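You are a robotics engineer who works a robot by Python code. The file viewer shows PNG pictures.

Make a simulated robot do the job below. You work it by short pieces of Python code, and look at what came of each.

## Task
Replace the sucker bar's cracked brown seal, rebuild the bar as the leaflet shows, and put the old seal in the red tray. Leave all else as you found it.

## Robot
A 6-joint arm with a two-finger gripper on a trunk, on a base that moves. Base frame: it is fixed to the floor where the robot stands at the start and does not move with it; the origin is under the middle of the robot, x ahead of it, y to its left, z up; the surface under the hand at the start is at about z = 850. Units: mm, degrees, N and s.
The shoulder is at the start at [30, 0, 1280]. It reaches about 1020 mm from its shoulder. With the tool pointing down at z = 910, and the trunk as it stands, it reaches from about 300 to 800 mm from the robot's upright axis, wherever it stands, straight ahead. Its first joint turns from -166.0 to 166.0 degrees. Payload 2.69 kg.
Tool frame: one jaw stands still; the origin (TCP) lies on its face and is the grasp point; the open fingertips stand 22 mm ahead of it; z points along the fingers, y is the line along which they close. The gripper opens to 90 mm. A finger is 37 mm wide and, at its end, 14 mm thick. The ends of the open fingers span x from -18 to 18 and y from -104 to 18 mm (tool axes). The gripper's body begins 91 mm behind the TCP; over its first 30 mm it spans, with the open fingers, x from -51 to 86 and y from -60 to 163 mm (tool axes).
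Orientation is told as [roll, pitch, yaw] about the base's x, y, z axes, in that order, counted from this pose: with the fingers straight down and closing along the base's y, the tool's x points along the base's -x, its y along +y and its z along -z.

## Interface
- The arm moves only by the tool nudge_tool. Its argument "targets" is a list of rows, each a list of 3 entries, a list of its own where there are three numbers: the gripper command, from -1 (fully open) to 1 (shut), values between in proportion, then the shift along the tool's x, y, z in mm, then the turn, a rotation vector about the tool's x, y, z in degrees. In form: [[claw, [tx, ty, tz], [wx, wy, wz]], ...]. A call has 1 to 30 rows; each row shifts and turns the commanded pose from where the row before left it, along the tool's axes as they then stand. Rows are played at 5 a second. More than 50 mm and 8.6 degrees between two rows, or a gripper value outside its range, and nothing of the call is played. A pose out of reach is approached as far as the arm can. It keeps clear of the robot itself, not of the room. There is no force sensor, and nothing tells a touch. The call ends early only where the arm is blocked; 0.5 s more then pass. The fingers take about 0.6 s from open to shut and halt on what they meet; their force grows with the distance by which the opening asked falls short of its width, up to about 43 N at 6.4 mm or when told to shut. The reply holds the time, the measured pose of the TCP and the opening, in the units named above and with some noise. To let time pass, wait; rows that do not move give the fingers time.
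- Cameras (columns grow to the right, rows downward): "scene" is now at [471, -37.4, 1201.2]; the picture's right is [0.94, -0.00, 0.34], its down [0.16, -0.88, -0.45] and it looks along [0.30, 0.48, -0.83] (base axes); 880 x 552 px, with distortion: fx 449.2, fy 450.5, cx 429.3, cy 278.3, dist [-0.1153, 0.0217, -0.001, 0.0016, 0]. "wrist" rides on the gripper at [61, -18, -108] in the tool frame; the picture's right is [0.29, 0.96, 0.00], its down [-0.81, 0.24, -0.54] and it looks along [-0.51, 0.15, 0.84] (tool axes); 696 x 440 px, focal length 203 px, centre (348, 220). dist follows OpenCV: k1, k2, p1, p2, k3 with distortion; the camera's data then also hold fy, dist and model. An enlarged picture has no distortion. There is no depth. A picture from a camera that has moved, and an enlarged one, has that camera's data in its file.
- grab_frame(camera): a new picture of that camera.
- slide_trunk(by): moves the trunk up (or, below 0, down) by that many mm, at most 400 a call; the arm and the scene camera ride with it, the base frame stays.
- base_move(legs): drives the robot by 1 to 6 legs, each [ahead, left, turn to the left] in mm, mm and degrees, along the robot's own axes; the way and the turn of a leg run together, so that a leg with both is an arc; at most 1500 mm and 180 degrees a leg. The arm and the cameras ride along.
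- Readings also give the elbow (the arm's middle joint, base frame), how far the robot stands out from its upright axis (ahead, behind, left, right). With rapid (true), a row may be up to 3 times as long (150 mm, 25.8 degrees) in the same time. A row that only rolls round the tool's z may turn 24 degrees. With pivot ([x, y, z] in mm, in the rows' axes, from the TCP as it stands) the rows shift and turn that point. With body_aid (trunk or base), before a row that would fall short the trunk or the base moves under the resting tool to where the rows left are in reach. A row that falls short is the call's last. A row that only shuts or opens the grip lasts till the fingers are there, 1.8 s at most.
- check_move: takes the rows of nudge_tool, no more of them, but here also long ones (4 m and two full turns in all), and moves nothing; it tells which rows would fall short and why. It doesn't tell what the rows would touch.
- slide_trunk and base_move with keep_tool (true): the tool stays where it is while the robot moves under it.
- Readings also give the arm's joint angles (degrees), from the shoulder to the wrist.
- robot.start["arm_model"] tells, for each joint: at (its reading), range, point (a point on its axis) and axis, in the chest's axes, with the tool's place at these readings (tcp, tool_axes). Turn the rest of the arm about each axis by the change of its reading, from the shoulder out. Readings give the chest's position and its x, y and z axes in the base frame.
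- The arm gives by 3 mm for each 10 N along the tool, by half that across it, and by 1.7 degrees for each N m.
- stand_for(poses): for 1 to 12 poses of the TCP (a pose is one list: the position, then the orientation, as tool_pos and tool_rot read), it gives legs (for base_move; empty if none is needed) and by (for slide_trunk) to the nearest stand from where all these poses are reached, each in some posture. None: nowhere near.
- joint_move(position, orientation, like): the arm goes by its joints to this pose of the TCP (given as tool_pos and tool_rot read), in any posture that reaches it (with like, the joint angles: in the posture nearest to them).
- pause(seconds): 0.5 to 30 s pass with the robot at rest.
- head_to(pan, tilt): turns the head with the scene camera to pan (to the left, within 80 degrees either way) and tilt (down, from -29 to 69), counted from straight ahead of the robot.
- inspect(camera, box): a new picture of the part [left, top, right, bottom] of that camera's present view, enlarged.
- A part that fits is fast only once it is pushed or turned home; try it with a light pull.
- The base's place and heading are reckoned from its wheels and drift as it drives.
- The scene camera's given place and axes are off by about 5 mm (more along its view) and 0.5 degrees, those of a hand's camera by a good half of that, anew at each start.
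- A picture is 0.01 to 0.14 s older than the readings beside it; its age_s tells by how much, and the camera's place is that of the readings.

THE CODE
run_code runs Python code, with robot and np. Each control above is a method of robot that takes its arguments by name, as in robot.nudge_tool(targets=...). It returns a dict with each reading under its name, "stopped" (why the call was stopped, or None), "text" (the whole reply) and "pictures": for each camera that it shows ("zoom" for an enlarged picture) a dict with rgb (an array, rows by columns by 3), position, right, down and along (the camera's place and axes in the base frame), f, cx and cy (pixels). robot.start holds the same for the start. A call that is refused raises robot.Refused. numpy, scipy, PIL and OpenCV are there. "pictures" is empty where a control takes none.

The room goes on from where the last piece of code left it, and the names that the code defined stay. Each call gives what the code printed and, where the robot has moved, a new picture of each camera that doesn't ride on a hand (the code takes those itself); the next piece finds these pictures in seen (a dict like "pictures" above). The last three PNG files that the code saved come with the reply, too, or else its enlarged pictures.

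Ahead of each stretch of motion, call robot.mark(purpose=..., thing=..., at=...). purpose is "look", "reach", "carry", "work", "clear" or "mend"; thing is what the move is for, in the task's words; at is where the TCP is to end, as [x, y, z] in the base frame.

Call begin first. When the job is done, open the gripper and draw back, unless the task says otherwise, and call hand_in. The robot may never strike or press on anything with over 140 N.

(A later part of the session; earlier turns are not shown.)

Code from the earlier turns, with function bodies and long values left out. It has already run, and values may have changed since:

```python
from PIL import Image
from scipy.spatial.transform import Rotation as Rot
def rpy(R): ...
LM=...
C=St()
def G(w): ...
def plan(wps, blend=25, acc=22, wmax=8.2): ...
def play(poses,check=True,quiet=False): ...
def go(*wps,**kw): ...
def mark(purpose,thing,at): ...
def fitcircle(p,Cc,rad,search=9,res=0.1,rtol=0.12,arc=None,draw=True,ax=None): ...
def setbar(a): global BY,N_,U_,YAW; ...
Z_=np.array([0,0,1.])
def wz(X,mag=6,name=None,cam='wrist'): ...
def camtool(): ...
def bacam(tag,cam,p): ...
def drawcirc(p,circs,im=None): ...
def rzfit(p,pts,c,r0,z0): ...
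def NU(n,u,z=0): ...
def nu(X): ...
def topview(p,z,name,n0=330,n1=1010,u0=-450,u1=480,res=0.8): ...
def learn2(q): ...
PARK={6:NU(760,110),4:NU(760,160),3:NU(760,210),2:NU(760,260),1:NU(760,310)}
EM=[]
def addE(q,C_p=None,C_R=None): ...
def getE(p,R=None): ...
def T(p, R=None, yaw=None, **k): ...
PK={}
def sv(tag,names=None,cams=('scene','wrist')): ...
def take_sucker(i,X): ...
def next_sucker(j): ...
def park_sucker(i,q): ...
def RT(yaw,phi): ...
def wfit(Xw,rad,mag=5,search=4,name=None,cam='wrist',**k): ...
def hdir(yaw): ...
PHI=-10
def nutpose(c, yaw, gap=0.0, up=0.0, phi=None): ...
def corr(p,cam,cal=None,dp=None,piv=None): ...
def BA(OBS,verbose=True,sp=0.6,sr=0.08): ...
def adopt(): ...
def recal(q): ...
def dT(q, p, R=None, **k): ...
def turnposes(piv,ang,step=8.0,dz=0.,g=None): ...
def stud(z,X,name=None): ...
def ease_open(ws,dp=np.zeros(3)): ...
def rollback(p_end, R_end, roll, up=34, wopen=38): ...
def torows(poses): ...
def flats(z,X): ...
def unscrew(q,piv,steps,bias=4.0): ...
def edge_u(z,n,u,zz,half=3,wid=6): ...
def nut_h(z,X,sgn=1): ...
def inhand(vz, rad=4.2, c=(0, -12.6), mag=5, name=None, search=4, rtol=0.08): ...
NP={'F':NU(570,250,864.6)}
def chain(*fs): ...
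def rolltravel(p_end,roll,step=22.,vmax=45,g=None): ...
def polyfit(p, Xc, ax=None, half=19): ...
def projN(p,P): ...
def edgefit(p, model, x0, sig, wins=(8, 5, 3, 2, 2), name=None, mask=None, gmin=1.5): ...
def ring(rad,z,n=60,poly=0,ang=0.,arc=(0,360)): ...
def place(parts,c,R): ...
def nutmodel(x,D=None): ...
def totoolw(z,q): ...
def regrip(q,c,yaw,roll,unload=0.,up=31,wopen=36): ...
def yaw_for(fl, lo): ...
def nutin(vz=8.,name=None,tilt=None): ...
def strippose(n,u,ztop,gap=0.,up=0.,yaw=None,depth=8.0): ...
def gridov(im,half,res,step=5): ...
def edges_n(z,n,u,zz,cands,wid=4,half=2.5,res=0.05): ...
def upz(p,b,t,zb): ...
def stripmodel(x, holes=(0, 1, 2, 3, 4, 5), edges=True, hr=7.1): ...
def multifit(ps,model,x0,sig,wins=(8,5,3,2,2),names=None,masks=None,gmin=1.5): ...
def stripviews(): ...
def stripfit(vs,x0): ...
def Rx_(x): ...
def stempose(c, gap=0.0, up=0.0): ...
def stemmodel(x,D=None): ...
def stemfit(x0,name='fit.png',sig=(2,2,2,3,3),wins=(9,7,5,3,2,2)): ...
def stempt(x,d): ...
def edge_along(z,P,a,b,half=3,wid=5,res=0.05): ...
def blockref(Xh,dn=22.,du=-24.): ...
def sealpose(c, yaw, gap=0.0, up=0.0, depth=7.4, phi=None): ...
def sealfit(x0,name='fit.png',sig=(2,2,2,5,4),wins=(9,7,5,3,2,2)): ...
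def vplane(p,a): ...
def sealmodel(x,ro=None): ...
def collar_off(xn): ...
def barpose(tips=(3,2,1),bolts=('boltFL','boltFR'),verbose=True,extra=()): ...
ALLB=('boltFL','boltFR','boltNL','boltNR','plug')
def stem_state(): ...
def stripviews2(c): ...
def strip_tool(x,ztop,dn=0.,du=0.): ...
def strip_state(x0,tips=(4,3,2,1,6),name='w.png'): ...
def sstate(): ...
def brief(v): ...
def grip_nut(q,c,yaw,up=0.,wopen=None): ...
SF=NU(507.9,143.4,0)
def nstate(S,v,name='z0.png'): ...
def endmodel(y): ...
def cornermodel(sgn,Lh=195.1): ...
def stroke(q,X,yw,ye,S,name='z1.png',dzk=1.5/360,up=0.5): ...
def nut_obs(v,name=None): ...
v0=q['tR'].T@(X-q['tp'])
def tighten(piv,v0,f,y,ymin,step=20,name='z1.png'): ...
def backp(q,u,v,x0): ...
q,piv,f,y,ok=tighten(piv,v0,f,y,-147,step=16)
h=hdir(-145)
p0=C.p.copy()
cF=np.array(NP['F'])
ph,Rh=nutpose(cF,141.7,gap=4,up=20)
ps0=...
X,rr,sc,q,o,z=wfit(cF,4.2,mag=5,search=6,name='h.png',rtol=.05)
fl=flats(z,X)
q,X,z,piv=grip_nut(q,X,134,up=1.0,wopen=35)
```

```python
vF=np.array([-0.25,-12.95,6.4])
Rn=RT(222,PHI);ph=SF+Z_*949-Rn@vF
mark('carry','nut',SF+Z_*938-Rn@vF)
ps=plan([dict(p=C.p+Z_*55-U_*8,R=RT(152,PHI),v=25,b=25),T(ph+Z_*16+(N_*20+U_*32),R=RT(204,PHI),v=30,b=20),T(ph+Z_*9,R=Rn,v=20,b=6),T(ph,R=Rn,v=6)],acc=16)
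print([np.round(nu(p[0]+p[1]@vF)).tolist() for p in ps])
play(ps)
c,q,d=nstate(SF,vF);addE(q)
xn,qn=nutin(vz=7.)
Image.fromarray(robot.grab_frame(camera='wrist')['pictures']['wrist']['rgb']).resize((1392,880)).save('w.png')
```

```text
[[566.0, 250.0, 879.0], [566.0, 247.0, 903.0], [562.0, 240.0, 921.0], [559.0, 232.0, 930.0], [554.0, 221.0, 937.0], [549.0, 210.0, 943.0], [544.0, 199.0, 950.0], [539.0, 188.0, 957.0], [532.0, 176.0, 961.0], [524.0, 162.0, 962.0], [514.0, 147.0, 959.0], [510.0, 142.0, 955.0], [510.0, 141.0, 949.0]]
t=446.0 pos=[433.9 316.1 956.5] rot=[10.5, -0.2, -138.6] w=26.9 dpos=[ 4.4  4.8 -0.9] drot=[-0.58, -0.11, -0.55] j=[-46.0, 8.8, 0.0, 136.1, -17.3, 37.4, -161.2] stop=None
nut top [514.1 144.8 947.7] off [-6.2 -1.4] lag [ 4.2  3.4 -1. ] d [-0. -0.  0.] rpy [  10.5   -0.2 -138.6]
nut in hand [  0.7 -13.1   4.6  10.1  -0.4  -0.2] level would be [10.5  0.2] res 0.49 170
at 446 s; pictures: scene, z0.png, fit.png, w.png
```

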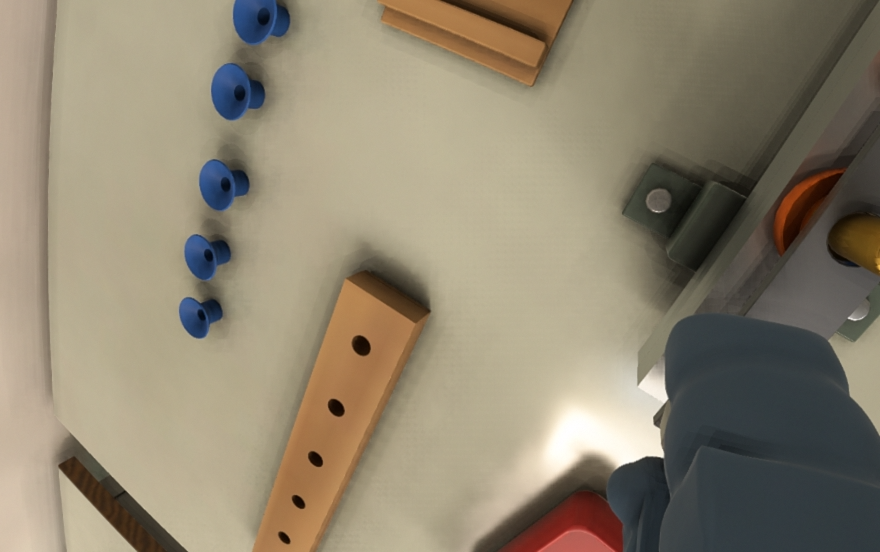

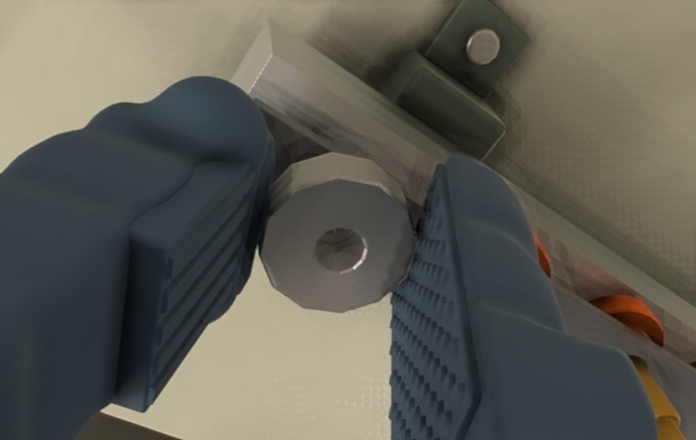

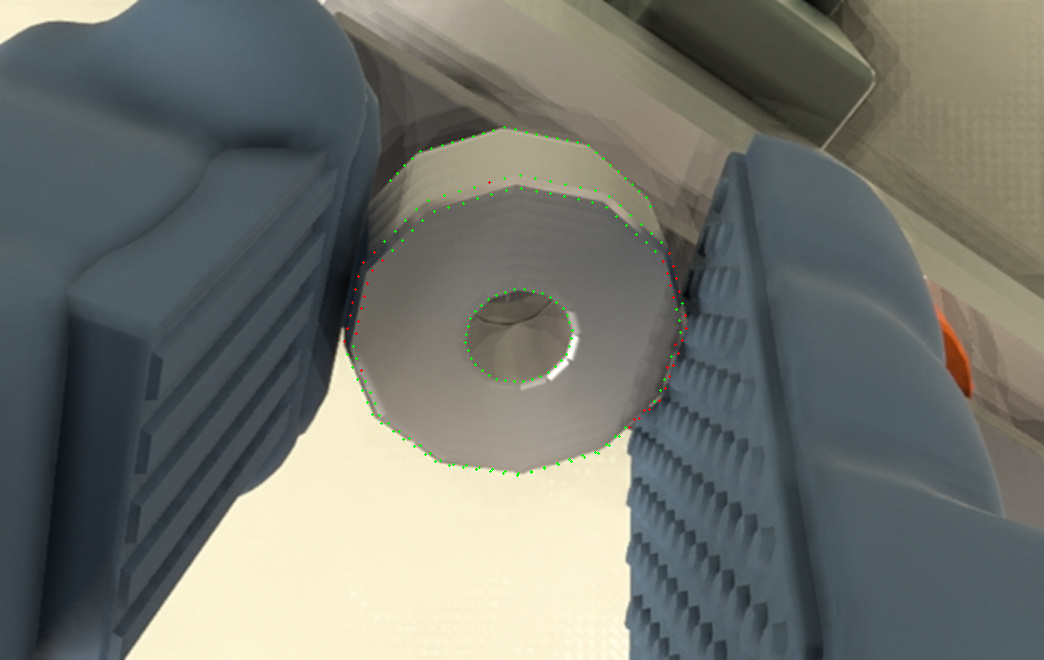

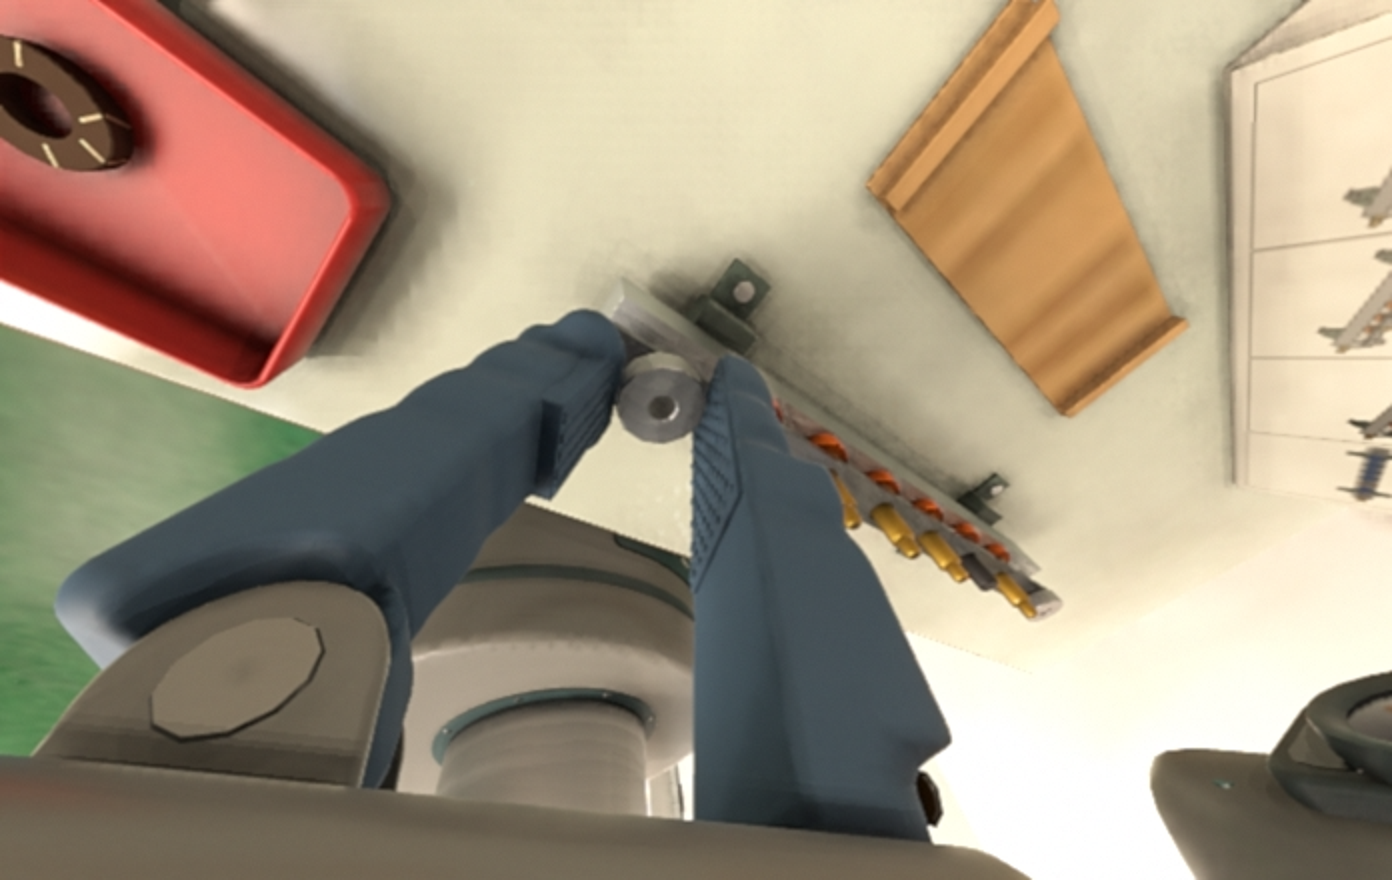

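```python
for i,e in enumerate(EM):
    if np.linalg.norm(e[0]-q['tp'])<170: print(i,nu(e[0]),np.round(rpy(e[1])),'e',nu(e[2]),np.round(e[3],2).tolist())
print(len(EM))
d=barpose(tips=(),bolts=ALLB)
z=wz(LM['boltFR'],6,'z1.png');X,rr,o,sc=fitcircle(z,LM['boltFR'],4.7,search=3,rtol=.06);print(nu(X-LM['boltFR']),rr,sc)
```

```text
5 [488.5  -8.4 985.7] [ -0.  -0. 111.] e [-1.6  0.9  0.9] [0.08, 0.09, -0.03]
6 [495.7  -5.9 988.7] [ -0.  -0. 111.] e [-0.1  3.1 -0.1] [0.11, -0.09, 0.11]
8 [491.3  40.7 983.2] [  0.   0. 111.] e [-0.3  3.4 -0.6] [-0.1, 0.12, 0.09]
9 [494.6  38.5 991.6] [  0.   0. 111.] e [-0.1  1.9  1.3] [-0.05, 0.23, 0.02]
11 [489.5  85.1 985.9] [ -0.  -0. 111.] e [-2.1  0.5  2.2] [0.15, -0.12, -0.07]
12 [495.9  88.2 986.8] [  0.   0. 111.] e [-0.1  0.7 -0.7] [-0.09, 0.25, -0.0]
13 [523.1 139.1 958.6] [ 10.  -0. -84.] e [-3.9  2.8 -1.5] [-0.18, 0.07, -0.02]
14 [523.3 138.9 965.2] [ 10.  -0. -79.] e [-3.9  1.1  1.5] [-0.23, 0.28, 0.08]
15 [525.1 143.2 963. ] [ 10.   0. -75.] e [-2.3  3.3  1. ] [-0.16, 0.02, 0.04]
16 [523.1 139.7 962.5] [ 10.   0. -77.] e [-3.4  1.  -0.5] [0.08, -0.05, 0.26]
17 [524.8 139.8 964.9] [ 10.   0. -80.] e [-1.9  1.2  0.3] [-0.05, 0.02, -0.12]
18 [502.8 135.2 952.1] [ 10.   0. 167.] e [-1.4  2.4  0. ] [0.15, -0.11, 0.19]
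19 [571.1 239.3 879.8] [  10.   -0. -159.] e [-1.   0.3  0.5] [-0.02, 0.22, -0.07]
27 [499.2 -31.5 951.4] [ 19.  -0. 112.] e [2.  1.3 0.3] [0.22, 0.43, 0.07]
28 [503.9 -30.4 973.9] [ 19.   0. 112.] e [1.  1.7 1.2] [-0.19, 0.36, 0.07]
30 [496.6  -7.2 958.8] [  0.   0. 112.] e [0.4 1.9 0.9] [-0.25, 0.38, 0.04]
31 [503.7  -8.5 969.1] [ -0.  -0. 112.] e [ 0.4  0.1 -0.1] [0.11, 0.29, 0.02]
32 [635.4 240.6 932.5] [ -0.  -0. 112.] e [ 1.7  4.1 -0.9] [0.1, 0.21, -0.12]
33 [491.5  -6.3 941.6] [ 12.  -0. 111.] e [0.9 2.5 0.6] [0.02, 0.5, -0.15]
34 [496.7  -7.6 948.7] [ 12.   0. 112.] e [0.9 2.4 0.2] [-0.15, 0.42, 0.2]
39 [494.9  -5.6 980.2] [ 10.   0. 112.] e [0.1 2.8 0.4] [-0.25, 0.23, -0.05]
40 [626.  237.9 918.2] [  0.   0. 112.] e [-0.2  3.  -2.1] [-0.16, 0.23, -0.04]
41 [634.4 238.6 925.4] [  0.  -0. 112.] e [-0.9  2.6 -1.1] [-0.22, 0.38, 0.07]
42 [504.   -7.2 974.1] [  0.  -0. 112.] e [1.6 1.  0.8] [-0.04, 0.33, 0.16]
44 [502.8 -29.8 972.1] [ 20.  -0. 112.] e [1.6 2.3 0.9] [0.02, 0.36, 0.0]
51 [559.4 246.7 894.8] [ 10.   0. 142.] e [3.7 3.2 0.4] [-0.38, -0.07, -0.12]
52 [518.3 134.  956.4] [  10.   -0. -139.] e [ 4.2  3.4 -1. ] [-0.59, -0.06, -0.5]
53
landmark offset [-0.1  0.2  0.8] 2
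[ 0.  -0.1  0. ] 4.780816570114349 2.821172741208147
at 446 s; pictures: z1.png
```

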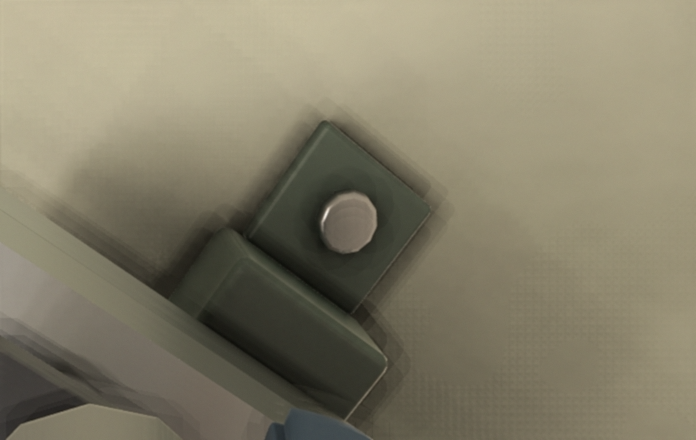

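```python
sh=NU(4.0,3.3,-0.3);C.p=C.p+sh;Dr=Rot.from_rotvec([-0.42,-0.2,-0.35],degrees=True).as_matrix();C.R=Dr@C.R
EM_old=list(EM);EM.clear();addE(q)
off=(SF-c)*[1,1,0]
Rn=RT(222,PHI);Rc=Rn@q['tR'].T@C.R
go(dict(p=C.p+C.R@vF-Rc@vF+off+Z_*(946.8-c[2]),R=Rc,v=4))
c,q,d=nstate(SF,vF)
```

```text
t=447.0 pos=[427.1 313.1 955. ] rot=[9.9, 0.0, -137.7] w=26.9 dpos=[ 0.3  0.9 -1.1] drot=[-0.1, 0.21, 0.15] j=[-45.8, 8.0, 0.0, 137.2, -16.5, 36.6, -162.8] stop=None
nut top [507.6 144.1 947.5] off [ 0.3 -0.7] lag [ 0.1  0.8 -0. ] d [ 0.9 -0.5  0.8] rpy [   9.8   -0.1 -137.5]
at 447 s; pictures: scene, z0.png
```

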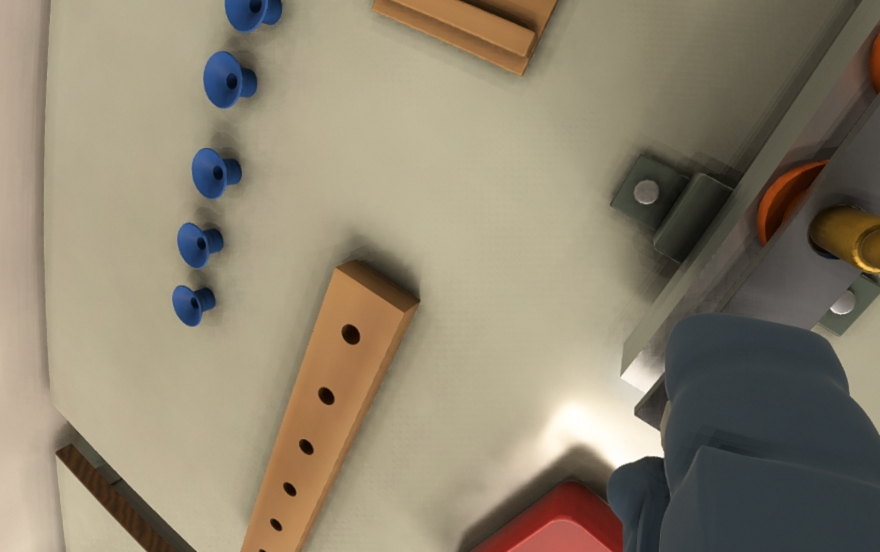

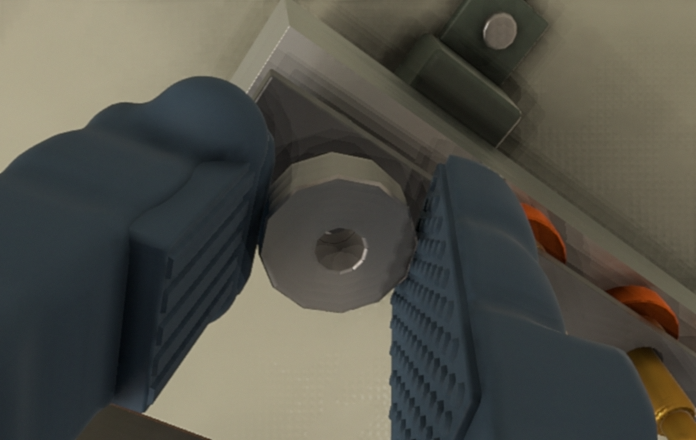

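```python
go(dict(p=C.p+N_*0.3-U_*0.6-Z_*1,v=2,b=0.4),dict(p=C.p+N_*0.3-U_*0.6-Z_*5.5,v=2.5))
c,q,d=nstate(SF,vF)
if c[2]<943.3:
    go(dict(p=C.p+(SF-c)*[.6,.6,0]-Z_*5.6,v=3));c,q,d=nstate(SF,vF)
z=wz(c+d,6,'z1.png');stud(z,c+d);
```

```text
t=447.8 pos=[427.8 311.9 949.9] rot=[9.7, -0.2, -137.7] w=26.9 dpos=[ 0.5  0.2 -0.7] drot=[-0.08, 0.49, 0.15] j=[-45.8, 8.8, 0.0, 137.5, -16.9, 35.6, -162.3] stop=None
nut top [507.7 143.5 941.3] off [ 0.2 -0.1] lag [-0.2  0.8 -0.8] d [-0.4 -0.5  0.1] rpy [   9.8   -0.2 -137.7]
t=448.7 pos=[427.4 312.3 945.1] rot=[9.8, 0.1, -137.7] w=26.9 dpos=[-0.   0.5  0.1] drot=[0.05, 0.2, 0.15] j=[-45.8, 9.2, 0.0, 137.9, -17.6, 34.5, -161.5] stop=None
nut top [507.7 143.2 937.4] off [0.2 0.2] lag [-0.4  0.6  1. ] d [-0.1 -0.6  0.3] rpy [   9.8    0.2 -137.7]
stud depth 2.02 r 2.72 sc 1.70 side 1.42
at 449 s; pictures: scene, z0.png, z1.png
```

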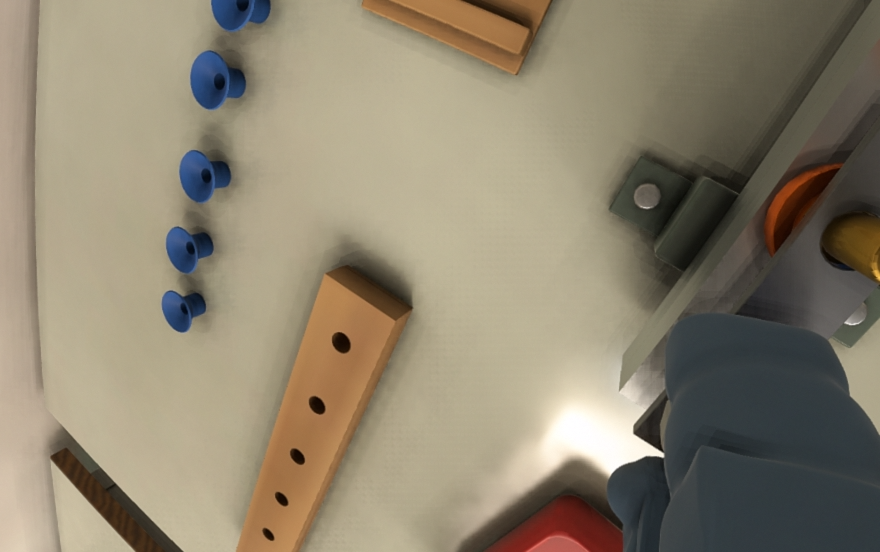

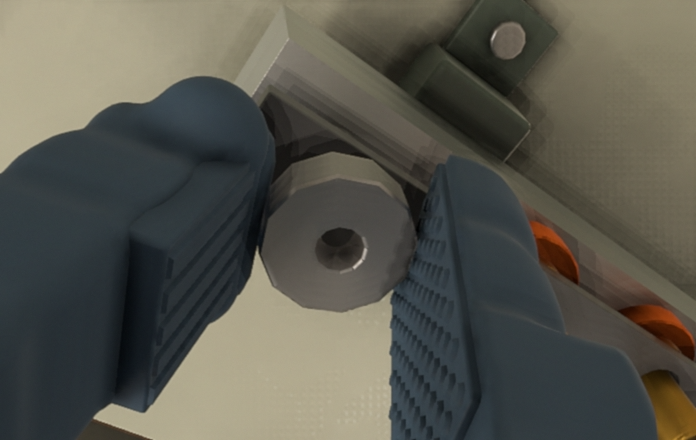

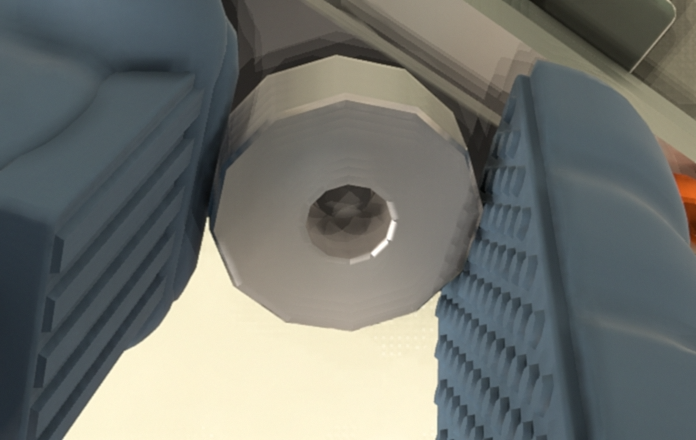

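```python
piv=C.p+C.R@vF
ps=turnposes(piv,-322,step=8.3,dz=-1.3)
mark('work','nut',ps[-1][0])
play(ps)
c,q,d=nstate(SF,vF);TF=[322]
q,f,rel,y=nut_obs(vF,'z1.png')
```

```text
t=457.1 pos=[431.3 319.7 943.8] rot=[9.7, 0.4, -99.6] w=26.9 dpos=[0.3 1.2 0.1] drot=[0.22, 0.23, 0.25] j=[-44.6, 7.3, 0.0, 140.8, -17.1, 26.8, 159.5] stop=None
nut top [507.7 143.2 937.2] off [0.2 0.2] lag [-0.3  0.6  2. ] d [0. 0. 0.] rpy [  9.6   0.3 -99.5]
yaw -99.5 flats 22.0 rel 1.5 yawlag 0.32 w 26.9 tool [  0.  -13.    6.4] stud depth 3.54 r 2.18 sc 1.59 side -0.52
at 457 s; pictures: scene, z0.png, z1.png
```

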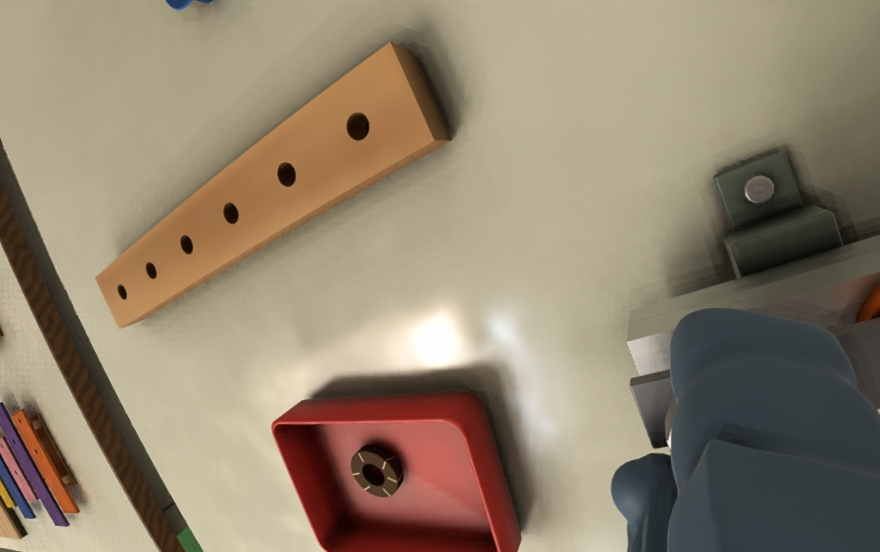

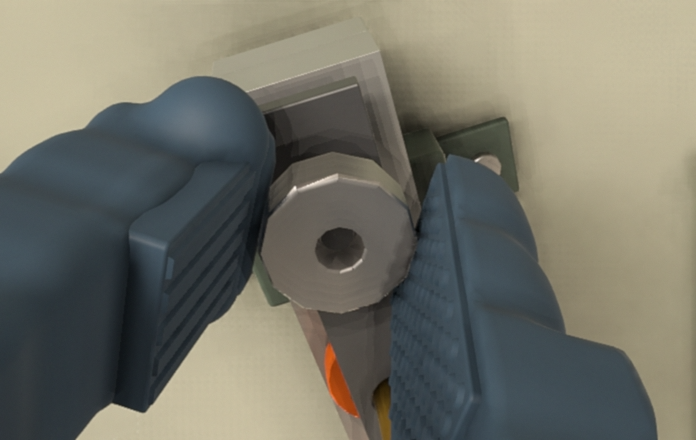

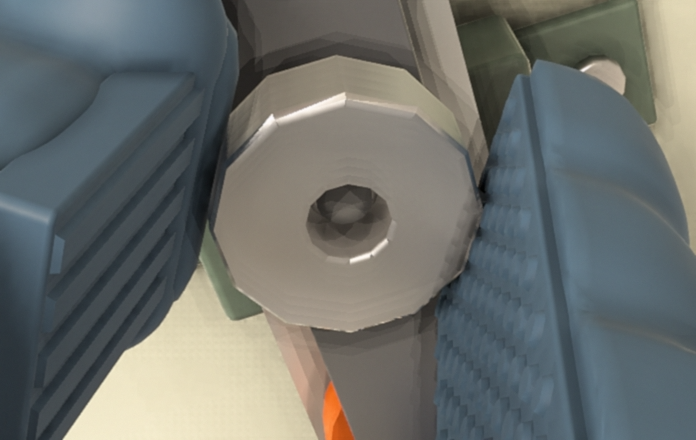

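```python
def stroke(q,X,yw,ye,S,name='z1.png',up=0.5):
    q,X,z,piv=grip_nut(q,X,yw,up=up)
    v0=q['tR'].T@(X-q['tp']);nut_obs(v0)
    ang=ye-yw;ps=turnposes(piv,ang,step=8.3,dz=ang*1.25/360)
    mark('work','nut',ps[-1][0]);play(ps)
    c,q,d=nstate(S,v0);q,f,rel,y=nut_obs(v0,name)
    return q,c
cz=936.6
q,X,z,fl=regrip(q,SF+Z_*cz,202,-302,unload=1.0)
yw=yaw_for(fl,190);print(yw)
q,c=stroke(q,X,yw,-100,SF);TF.append(yw+100)
```

```text
hover [507.4 144.4 936.6] 4.36 2.6 tool err [-2.7 -0.3 -0.4] flats 21.0
stud depth -0.54 r 3.09 sc 1.34 side 1.90
201.0
before closing [ -0.2 -14.    7.9] want [ -0.  -13.5   7.9] 2.6
t=464.3 pos=[423.9 311.8 947.7] rot=[10.4, -0.1, -158.7] w=25.0 dpos=[-0.5 -0.2 -0.1] drot=[-0.24, 0.06, 0.21] j=[-45.8, 10.4, 0.0, 135.7, -14.9, 39.1, -143.1] stop=None
held [507.9 143.4 936.6] 4.38 2.7 tool [ -1.1 -12.6   9.6] [424.  311.3 948.3]
yaw -158.8 flats 22.0 rel 0.8 yawlag 0.11 w 25.0 tool [ -1.2 -12.6   9.6] stud depth 3.79 r 2.22 sc 1.62 side 0.45
t=472.5 pos=[430.5 320.  947.2] rot=[10.2, 0.0, -100.3] w=24.2 dpos=[ 0.3 -0.8  0.4] drot=[-0.05, 0.01, -0.39] j=[-45.6, 7.1, 0.0, 140.7, -18.5, 27.7, 162.2] stop=None
nut top [507.8 144.  935.3] off [ 0.1 -0.6] lag [-0.8  0.   0.2] d [0. 0. 0.] rpy [  10.1   -0.  -100.3]
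yaw -100.3 flats 26.0 rel 6.3 yawlag -0.38 w 24.2 tool [ -0.9 -12.1   9.7] stud depth 3.05 r 2.52 sc 1.71 side 0.00
at 473 s; pictures: scene, h.png, z0.png, z1.png
```

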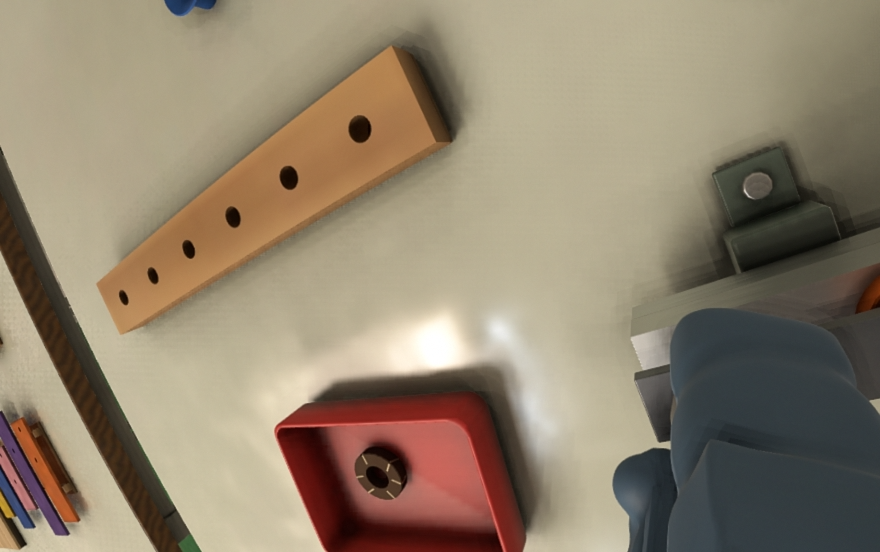

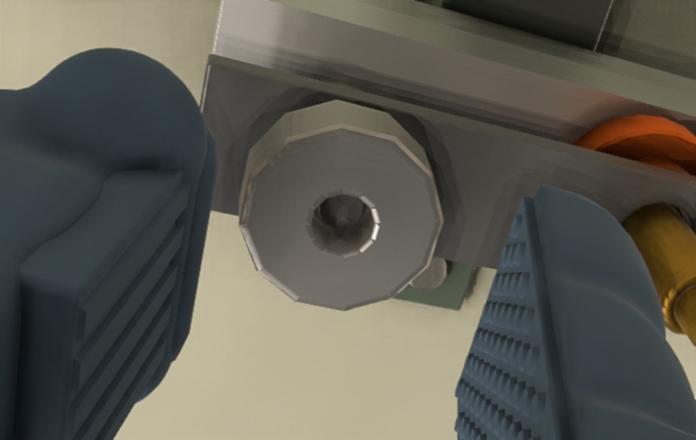

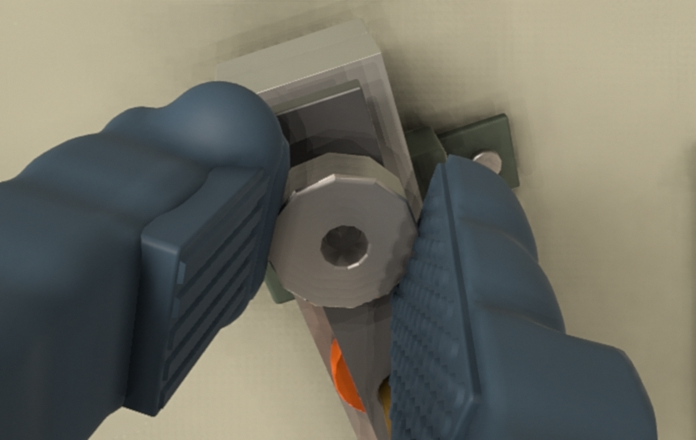

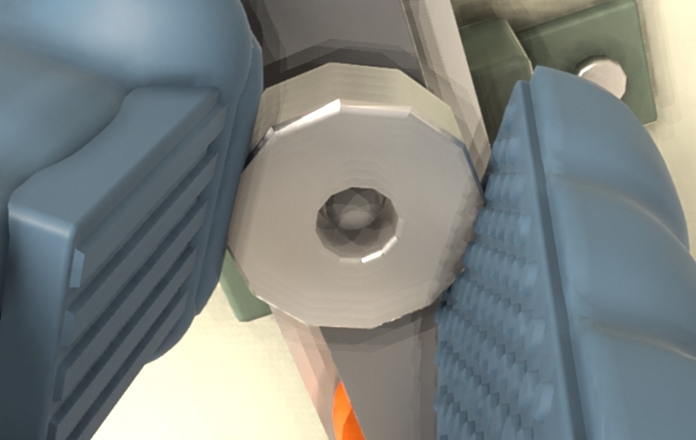

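```python
cz=935.4
q,X,z,fl=regrip(q,SF+Z_*cz,206,-306,unload=0.3)
yw=yaw_for(fl,190);print(yw)
q,c=stroke(q,X,yw,-100,SF,up=-0.3);TF.append(yw+100)
```

```text
hover [508.5 144.  935.4] 4.3 2.7 tool err [ 1.2 -0.6  2.6] flats 26.0
stud depth 3.49 r 2.81 sc 1.52 side -0.03
206.0
before closing [ -1.1 -13.3   6. ] want [ -0.  -13.4   7.1] 2.63
t=480.2 pos=[425.3 310.9 941.8] rot=[10.1, -0.1, -154.3] w=25.9 dpos=[ 0.2 -1.6 -1.3] drot=[0.09, 0.39, -0.17] j=[-45.8, 10.8, 0.0, 136.3, -15.7, 37.5, -146.7] stop=None
held [509.  143.6 935.4] 4.3 2.72 tool [ -0.4 -12.5   5.2] [425.3 311.3 942.7]
yaw -154.2 flats 25.0 rel -0.8 yawlag -0.07 w 25.9 tool [ -0.5 -12.5   5.2] stud depth 3.17 r 2.48 sc 1.75 side 0.33
t=488.4 pos=[430.3 319.4 942.4] rot=[9.9, 0.2, -100.2] w=25.3 dpos=[-0.8 -1.6  0.3] drot=[0.07, 0.44, -0.07] j=[-45.0, 7.8, 0.0, 140.9, -18.1, 26.6, 161.4] stop=None
nut top [507.9 141.9 935.9] off [0.  1.5] lag [-1.3 -2.9  1.1] d [0. 0. 0.] rpy [   9.8    0.2 -100.2]
yaw -100.2 flats 14.0 rel -5.8 yawlag -0.03 w 25.3 tool [  0.6 -12.3   5.2] stud depth 2.54 r 2.85 sc 1.93 side 0.06
at 488 s; pictures: scene, h.png, z0.png, z1.png
```

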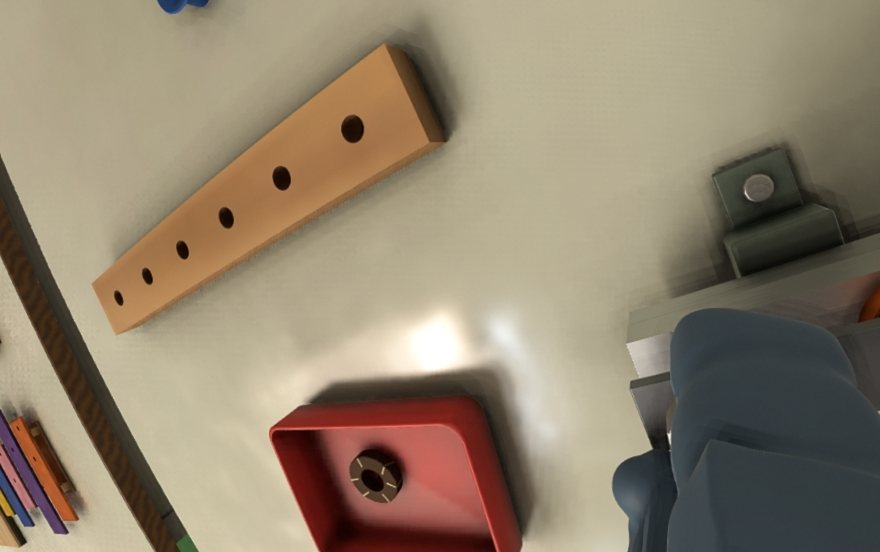

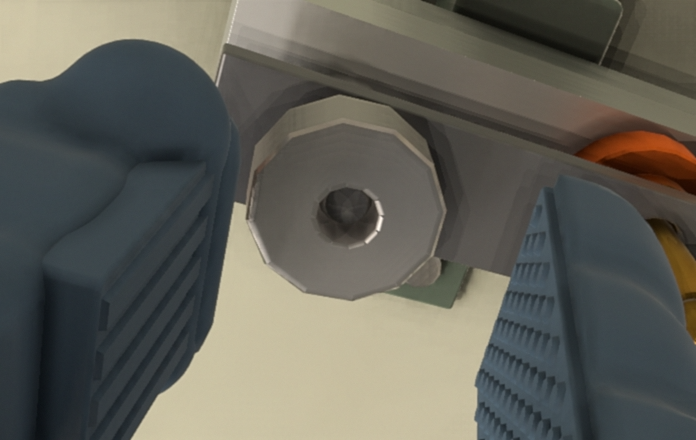

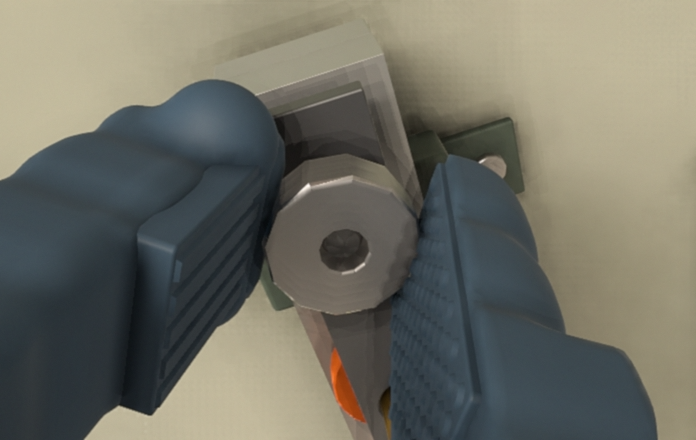

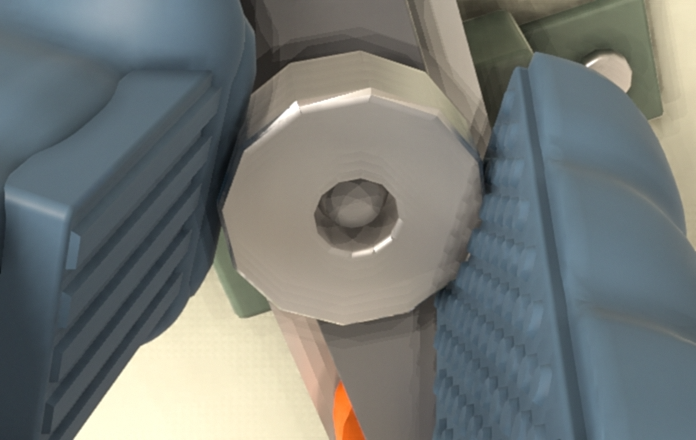

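```python
cz=934.3
q,X,z,fl=regrip(q,SF+Z_*cz,194,-294,unload=0.3)
yw=yaw_for(fl,185);print(yw)
q,c=stroke(q,X,yw,-100,SF,up=0.5);TF.append(yw+100)
```

```text
hover [508.5 143.9 934.3] 4.36 2.69 tool err [ 0.5 -0.8  1.1] flats 14.0
stud depth 3.21 r 3.05 sc 2.09 side -0.03
194.0
before closing [ -2.1 -14.1   8.4] want [  0.  -13.5   7.9] 2.45
t=495.9 pos=[423.4 310.6 944.8] rot=[10.1, -0.3, -166.1] w=26.5 dpos=[ 0.3 -2.   1.3] drot=[-0.29, 0.32, -0.16] j=[-45.3, 11.3, 0.0, 135.2, -13.5, 39.7, -137.4] stop=None
held [507.4 144.5 934.3] 4.58 2.61 tool [ -1.3 -13.4   7.7] [422.2 310.6 944.3]
yaw -166.0 flats 12.0 rel -2.0 yawlag -0.09 w 26.5 tool [ -1.3 -13.4   7.7] stud depth 2.97 r 3.18 sc 1.88 side 0.14
t=504.1 pos=[431.8 320.7 943.2] rot=[9.6, -0.4, -100.0] w=26.5 dpos=[ 0.9 -2.3  0.7] drot=[-0.42, 0.37, -0.06] j=[-45.2, 7.9, 0.0, 140.2, -17.7, 27.6, 160.9] stop=None
nut top [508.1 143.6 933.8] off [-0.2 -0.2] lag [-0.8 -2.5  1.2] d [0. 0. 0.] rpy [  9.6  -0.3 -99.9]
yaw -99.9 flats 18.0 rel -2.1 yawlag 0.00 w 26.5 tool [ -1.  -13.1   7.8] stud depth 1.95 r 3.05 sc 2.42 side 0.05
at 504 s; pictures: scene, h.png, z0.png, z1.png
```

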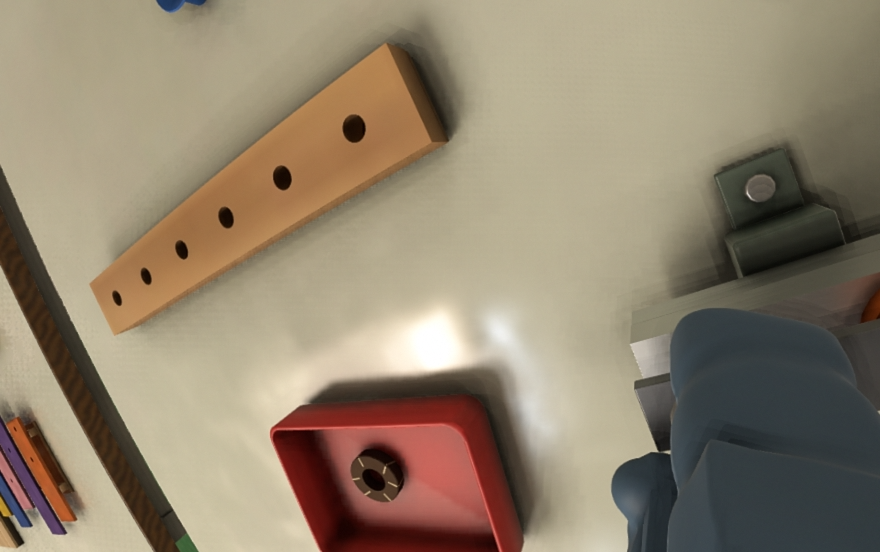

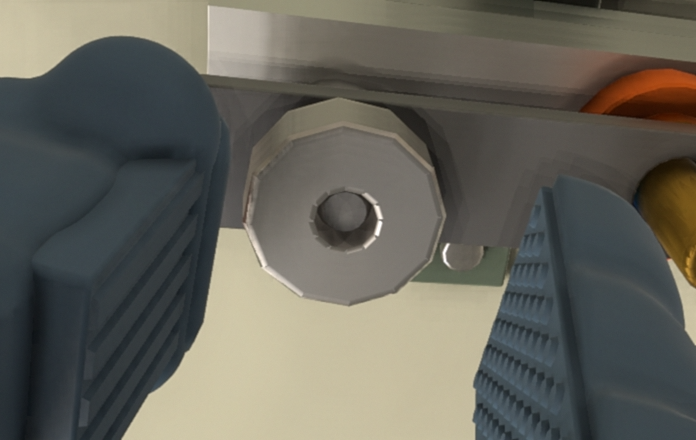

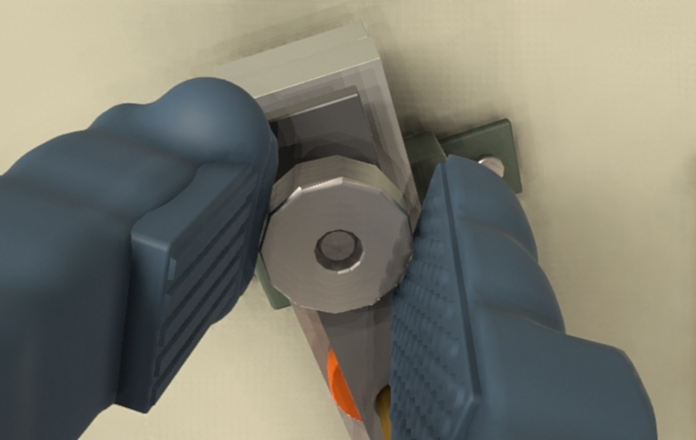

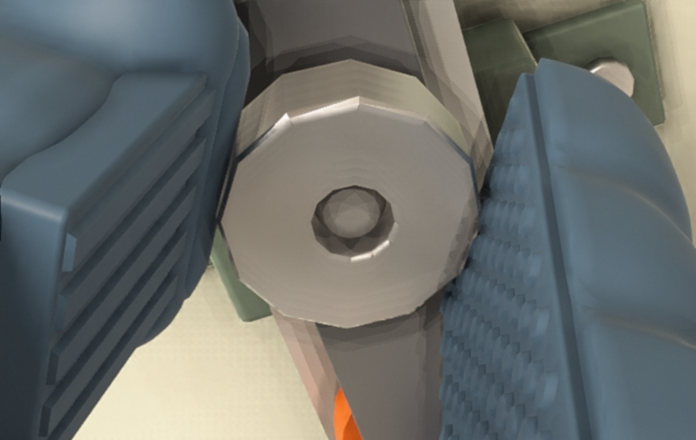

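```python
cz=933.2
q,X,z,fl=regrip(q,SF+Z_*cz,198,-298,unload=0.3)
yw=yaw_for(fl,185);print(yw)
q,X,z,piv=grip_nut(q,X,yw,up=0.5)
v0=q['tR'].T@(X-q['tp']);q,f,rel0,y=nut_obs(v0)
ps=turnposes(piv,-232,step=8.3,dz=-0.9)
mark('work','nut',turnposes(piv,-265)[-1][0]);play(ps,quiet=True);piv=piv-Z_*0.9
q,f,rel,y=nut_obs(v0,'z1.png')
```

```text
hover [508.1 143.9 933.2] 4.3 2.81 tool err [ 1.6 -0.1  2.5] flats 17.0
stud depth 1.86 r 2.96 sc 2.37 side 0.01
197.0
before closing [  1.5 -13.3   6.5] want [  0.  -13.5   7.9] 2.67
t=511.6 pos=[422.8 310.9 942.9] rot=[10.3, -0.1, -163.0] w=25.9 dpos=[ 0.6 -0.7  2.4] drot=[-0.04, 0.25, -0.4] j=[-45.7, 11.1, 0.0, 135.9, -14.5, 38.8, -139.2] stop=None
held [507.9 143.3 933.2] 4.29 2.79 tool [  0.7 -12.5   7.7] [421.5 310.2 943. ]
yaw -162.9 flats 19.0 rel 1.9 yawlag -0.35 w 25.9 tool [  0.6 -12.5   7.7] stud depth 1.83 r 2.94 sc 2.67 side 0.16
yaw -34.8 flats 4.0 rel 8.8 yawlag -0.16 w 24.8 tool [  0.8 -12.2   7.7] stud depth 0.81 r 2.96 sc 2.45 side 0.00
at 518 s; pictures: scene, h.png, z0.png, z1.png
```

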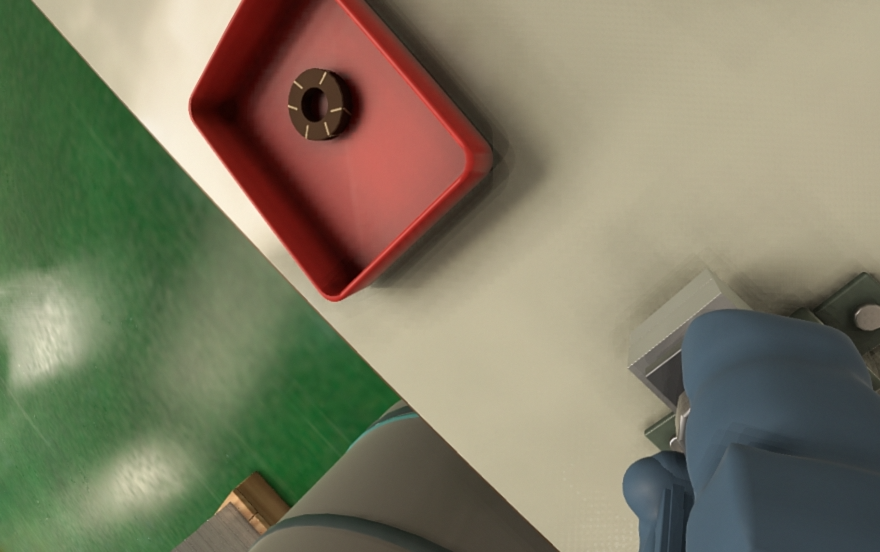

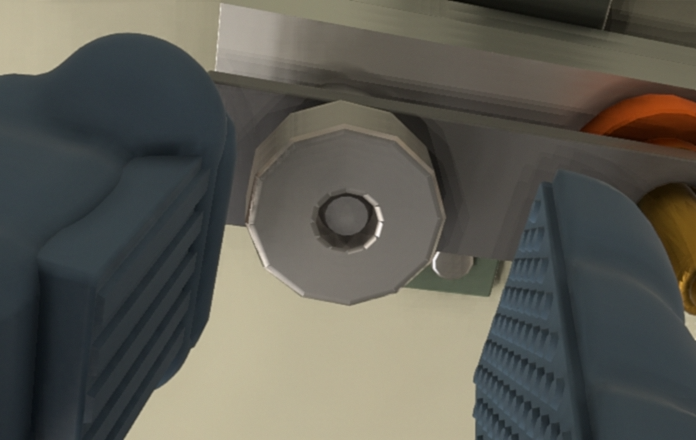

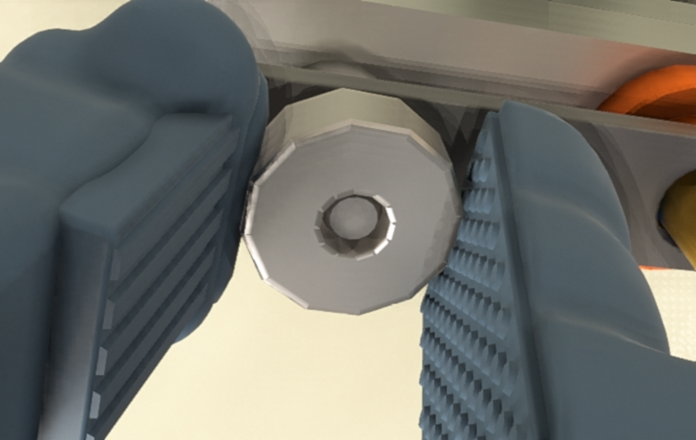

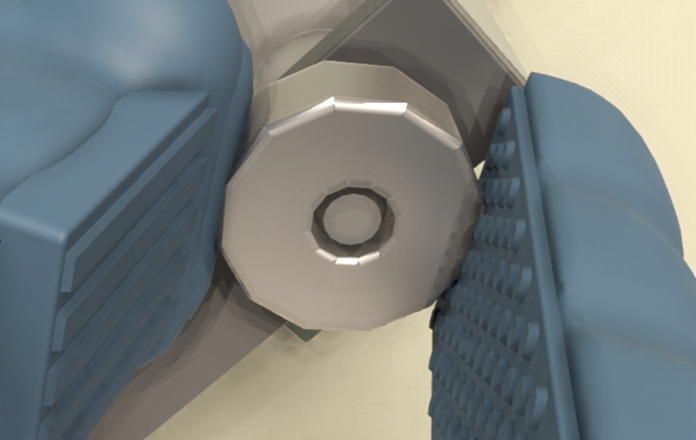

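```python
q,piv,f,y,ok=tighten(piv,v0,f,y,-101,step=16);print(ok,C.last['stopped'])
```

```text
yaw -49.9 flats 21.0 rel 10.9 yawlag 0.75 w 24.8 tool [  0.9 -12.3   7.7] stud depth 0.79 r 2.95 sc 2.30 side 0.01
   nut turned 13.0 hand 15.1
yaw -65.8 flats 11.0 rel -13.2 yawlag 0.77 w 25.7 tool [ -0.  -12.7   7.7] stud depth 0.80 r 2.94 sc 2.74 side 0.02
   nut turned 10.0 hand 16.0
yaw -82.6 flats 10.0 rel 2.6 yawlag 0.02 w 26.5 tool [ -1.1 -13.1   7.6] stud depth 0.84 r 2.93 sc 2.29 side 0.01
   nut turned 1.0 hand 16.8
True None
at 521 s; pictures: scene, z1.png
```

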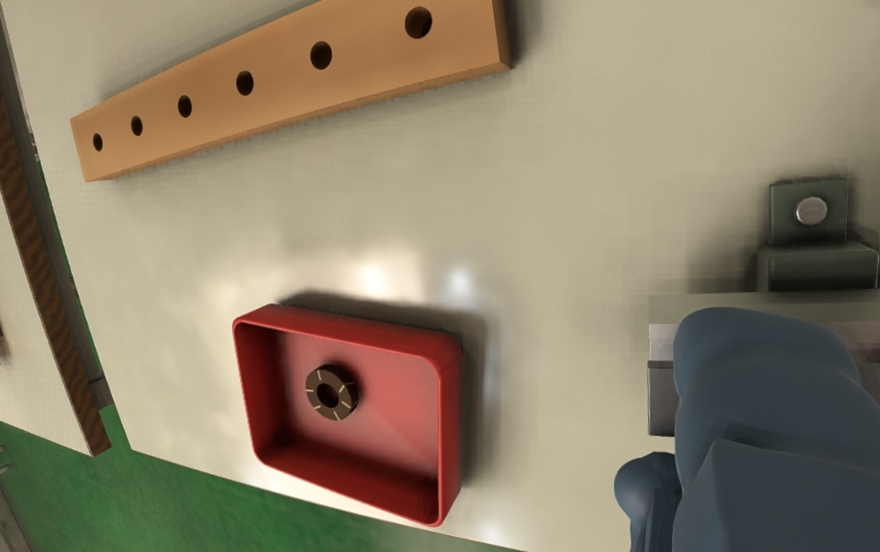

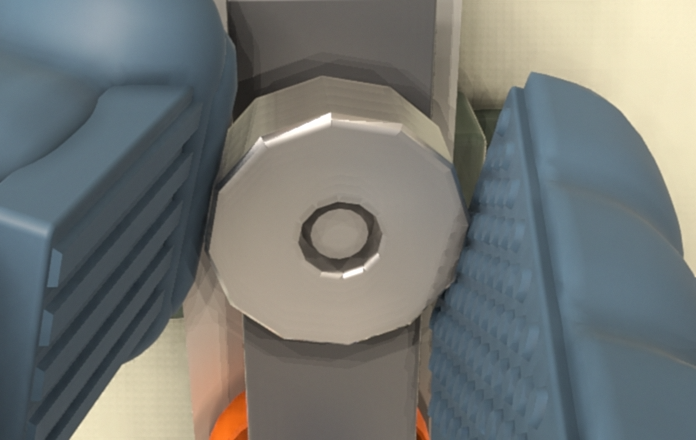

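```python
for i in (6,4,3,2,1): print(i,np.round(PARK[i],1),nu(np.array(PARK[i]) if len(PARK[i])==3 else np.r_[PARK[i],0]),str(brief(PK.get(i)))[:400])
```

```text
6 [668.8 377.4   0. ] [760.9 103.6   0. ] {'cmd': [[653.9, 370.0, 870.4], [[0.4, -0.9, 0.0], [-0.9, -0.4, -0.0], [0.0, -0.0, -1.0]]], 'q': {'f': 811.0, 'cx': 424.0, 'cy': 272.0, 'age_s': 0.033, 'tR': [[0.4, -0.9, 0.0], [-0.9, -0.4, 0.0], [0.0, -0.0, -1.0]], 'tp': [653.7, 374.3, 872.5]}, 'X': [-0.6, -16.2, 3.0]}
4 [650.7 424.    0. ] [761.3 153.6   0. ] {'cmd': [[637.8, 412.9, 871.7], [[0.4, -0.9, 0.0], [-0.9, -0.4, 0.0], [-0.0, -0.0, -1.0]]], 'q': {'f': 811.0, 'cx': 432.0, 'cy': 280.0, 'age_s': 0.047, 'tR': [[0.4, -0.9, -0.0], [-0.9, -0.4, -0.0], [0.0, 0.0, -1.0]], 'tp': [637.6, 415.0, 872.4]}, 'X': [-1.3, -20.7, 4.5]}
3 [632.6 470.6   0. ] [761.7 203.6   0. ] {'cmd': [[619.1, 462.6, 872.0], [[0.4, -0.9, 0.0], [-0.9, -0.4, 0.0], [-0.0, -0.0, -1.0]]], 'q': {'f': 811.0, 'cx': 440.0, 'cy': 280.0, 'age_s': 0.035, 'tR': [[0.4, -0.9, -0.0], [-0.9, -0.4, -0.0], [0.0, 0.0, -1.0]], 'tp': [618.1, 465.9, 872.4]}, 'X': [0.1, -16.1, 4.5]}
2 [614.5 517.2   0. ] [762.2 253.6   0. ] {'cmd': [[601.6, 508.6, 872.0], [[0.4, -0.9, 0.0], [-0.9, -0.4, 0.0], [-0.0, -0.0, -1.0]]], 'q': {'f': 811.0, 'cx': 440.0, 'cy': 280.0, 'age_s': 0.022, 'tR': [[0.4, -0.9, 0.0], [-0.9, -0.4, 0.0], [-0.0, -0.0, -1.0]], 'tp': [600.6, 511.6, 873.4]}, 'X': [-2.2, -18.2, 4.5]}
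1 [596.5 563.9   0. ] [762.6 303.6   0. ] {'cmd': [[583.5, 555.7, 875.1], [[0.4, -0.9, 0.0], [-0.9, -0.4, 0.0], [0.0, -0.0, -1.0]]], 'q': {'f': 811.0, 'cx': 436.0, 'cy': 276.0, 'age_s': 0.039, 'tR': [[0.4, -0.9, 0.0], [-0.9, -0.4, -0.0], [0.0, 0.0, -1.0]], 'tp': [579.3, 556.8, 872.9]}, 'X': [1.9, -17.5, 4.5]}
at 521 s; pictures: none, as the robot has not moved
```

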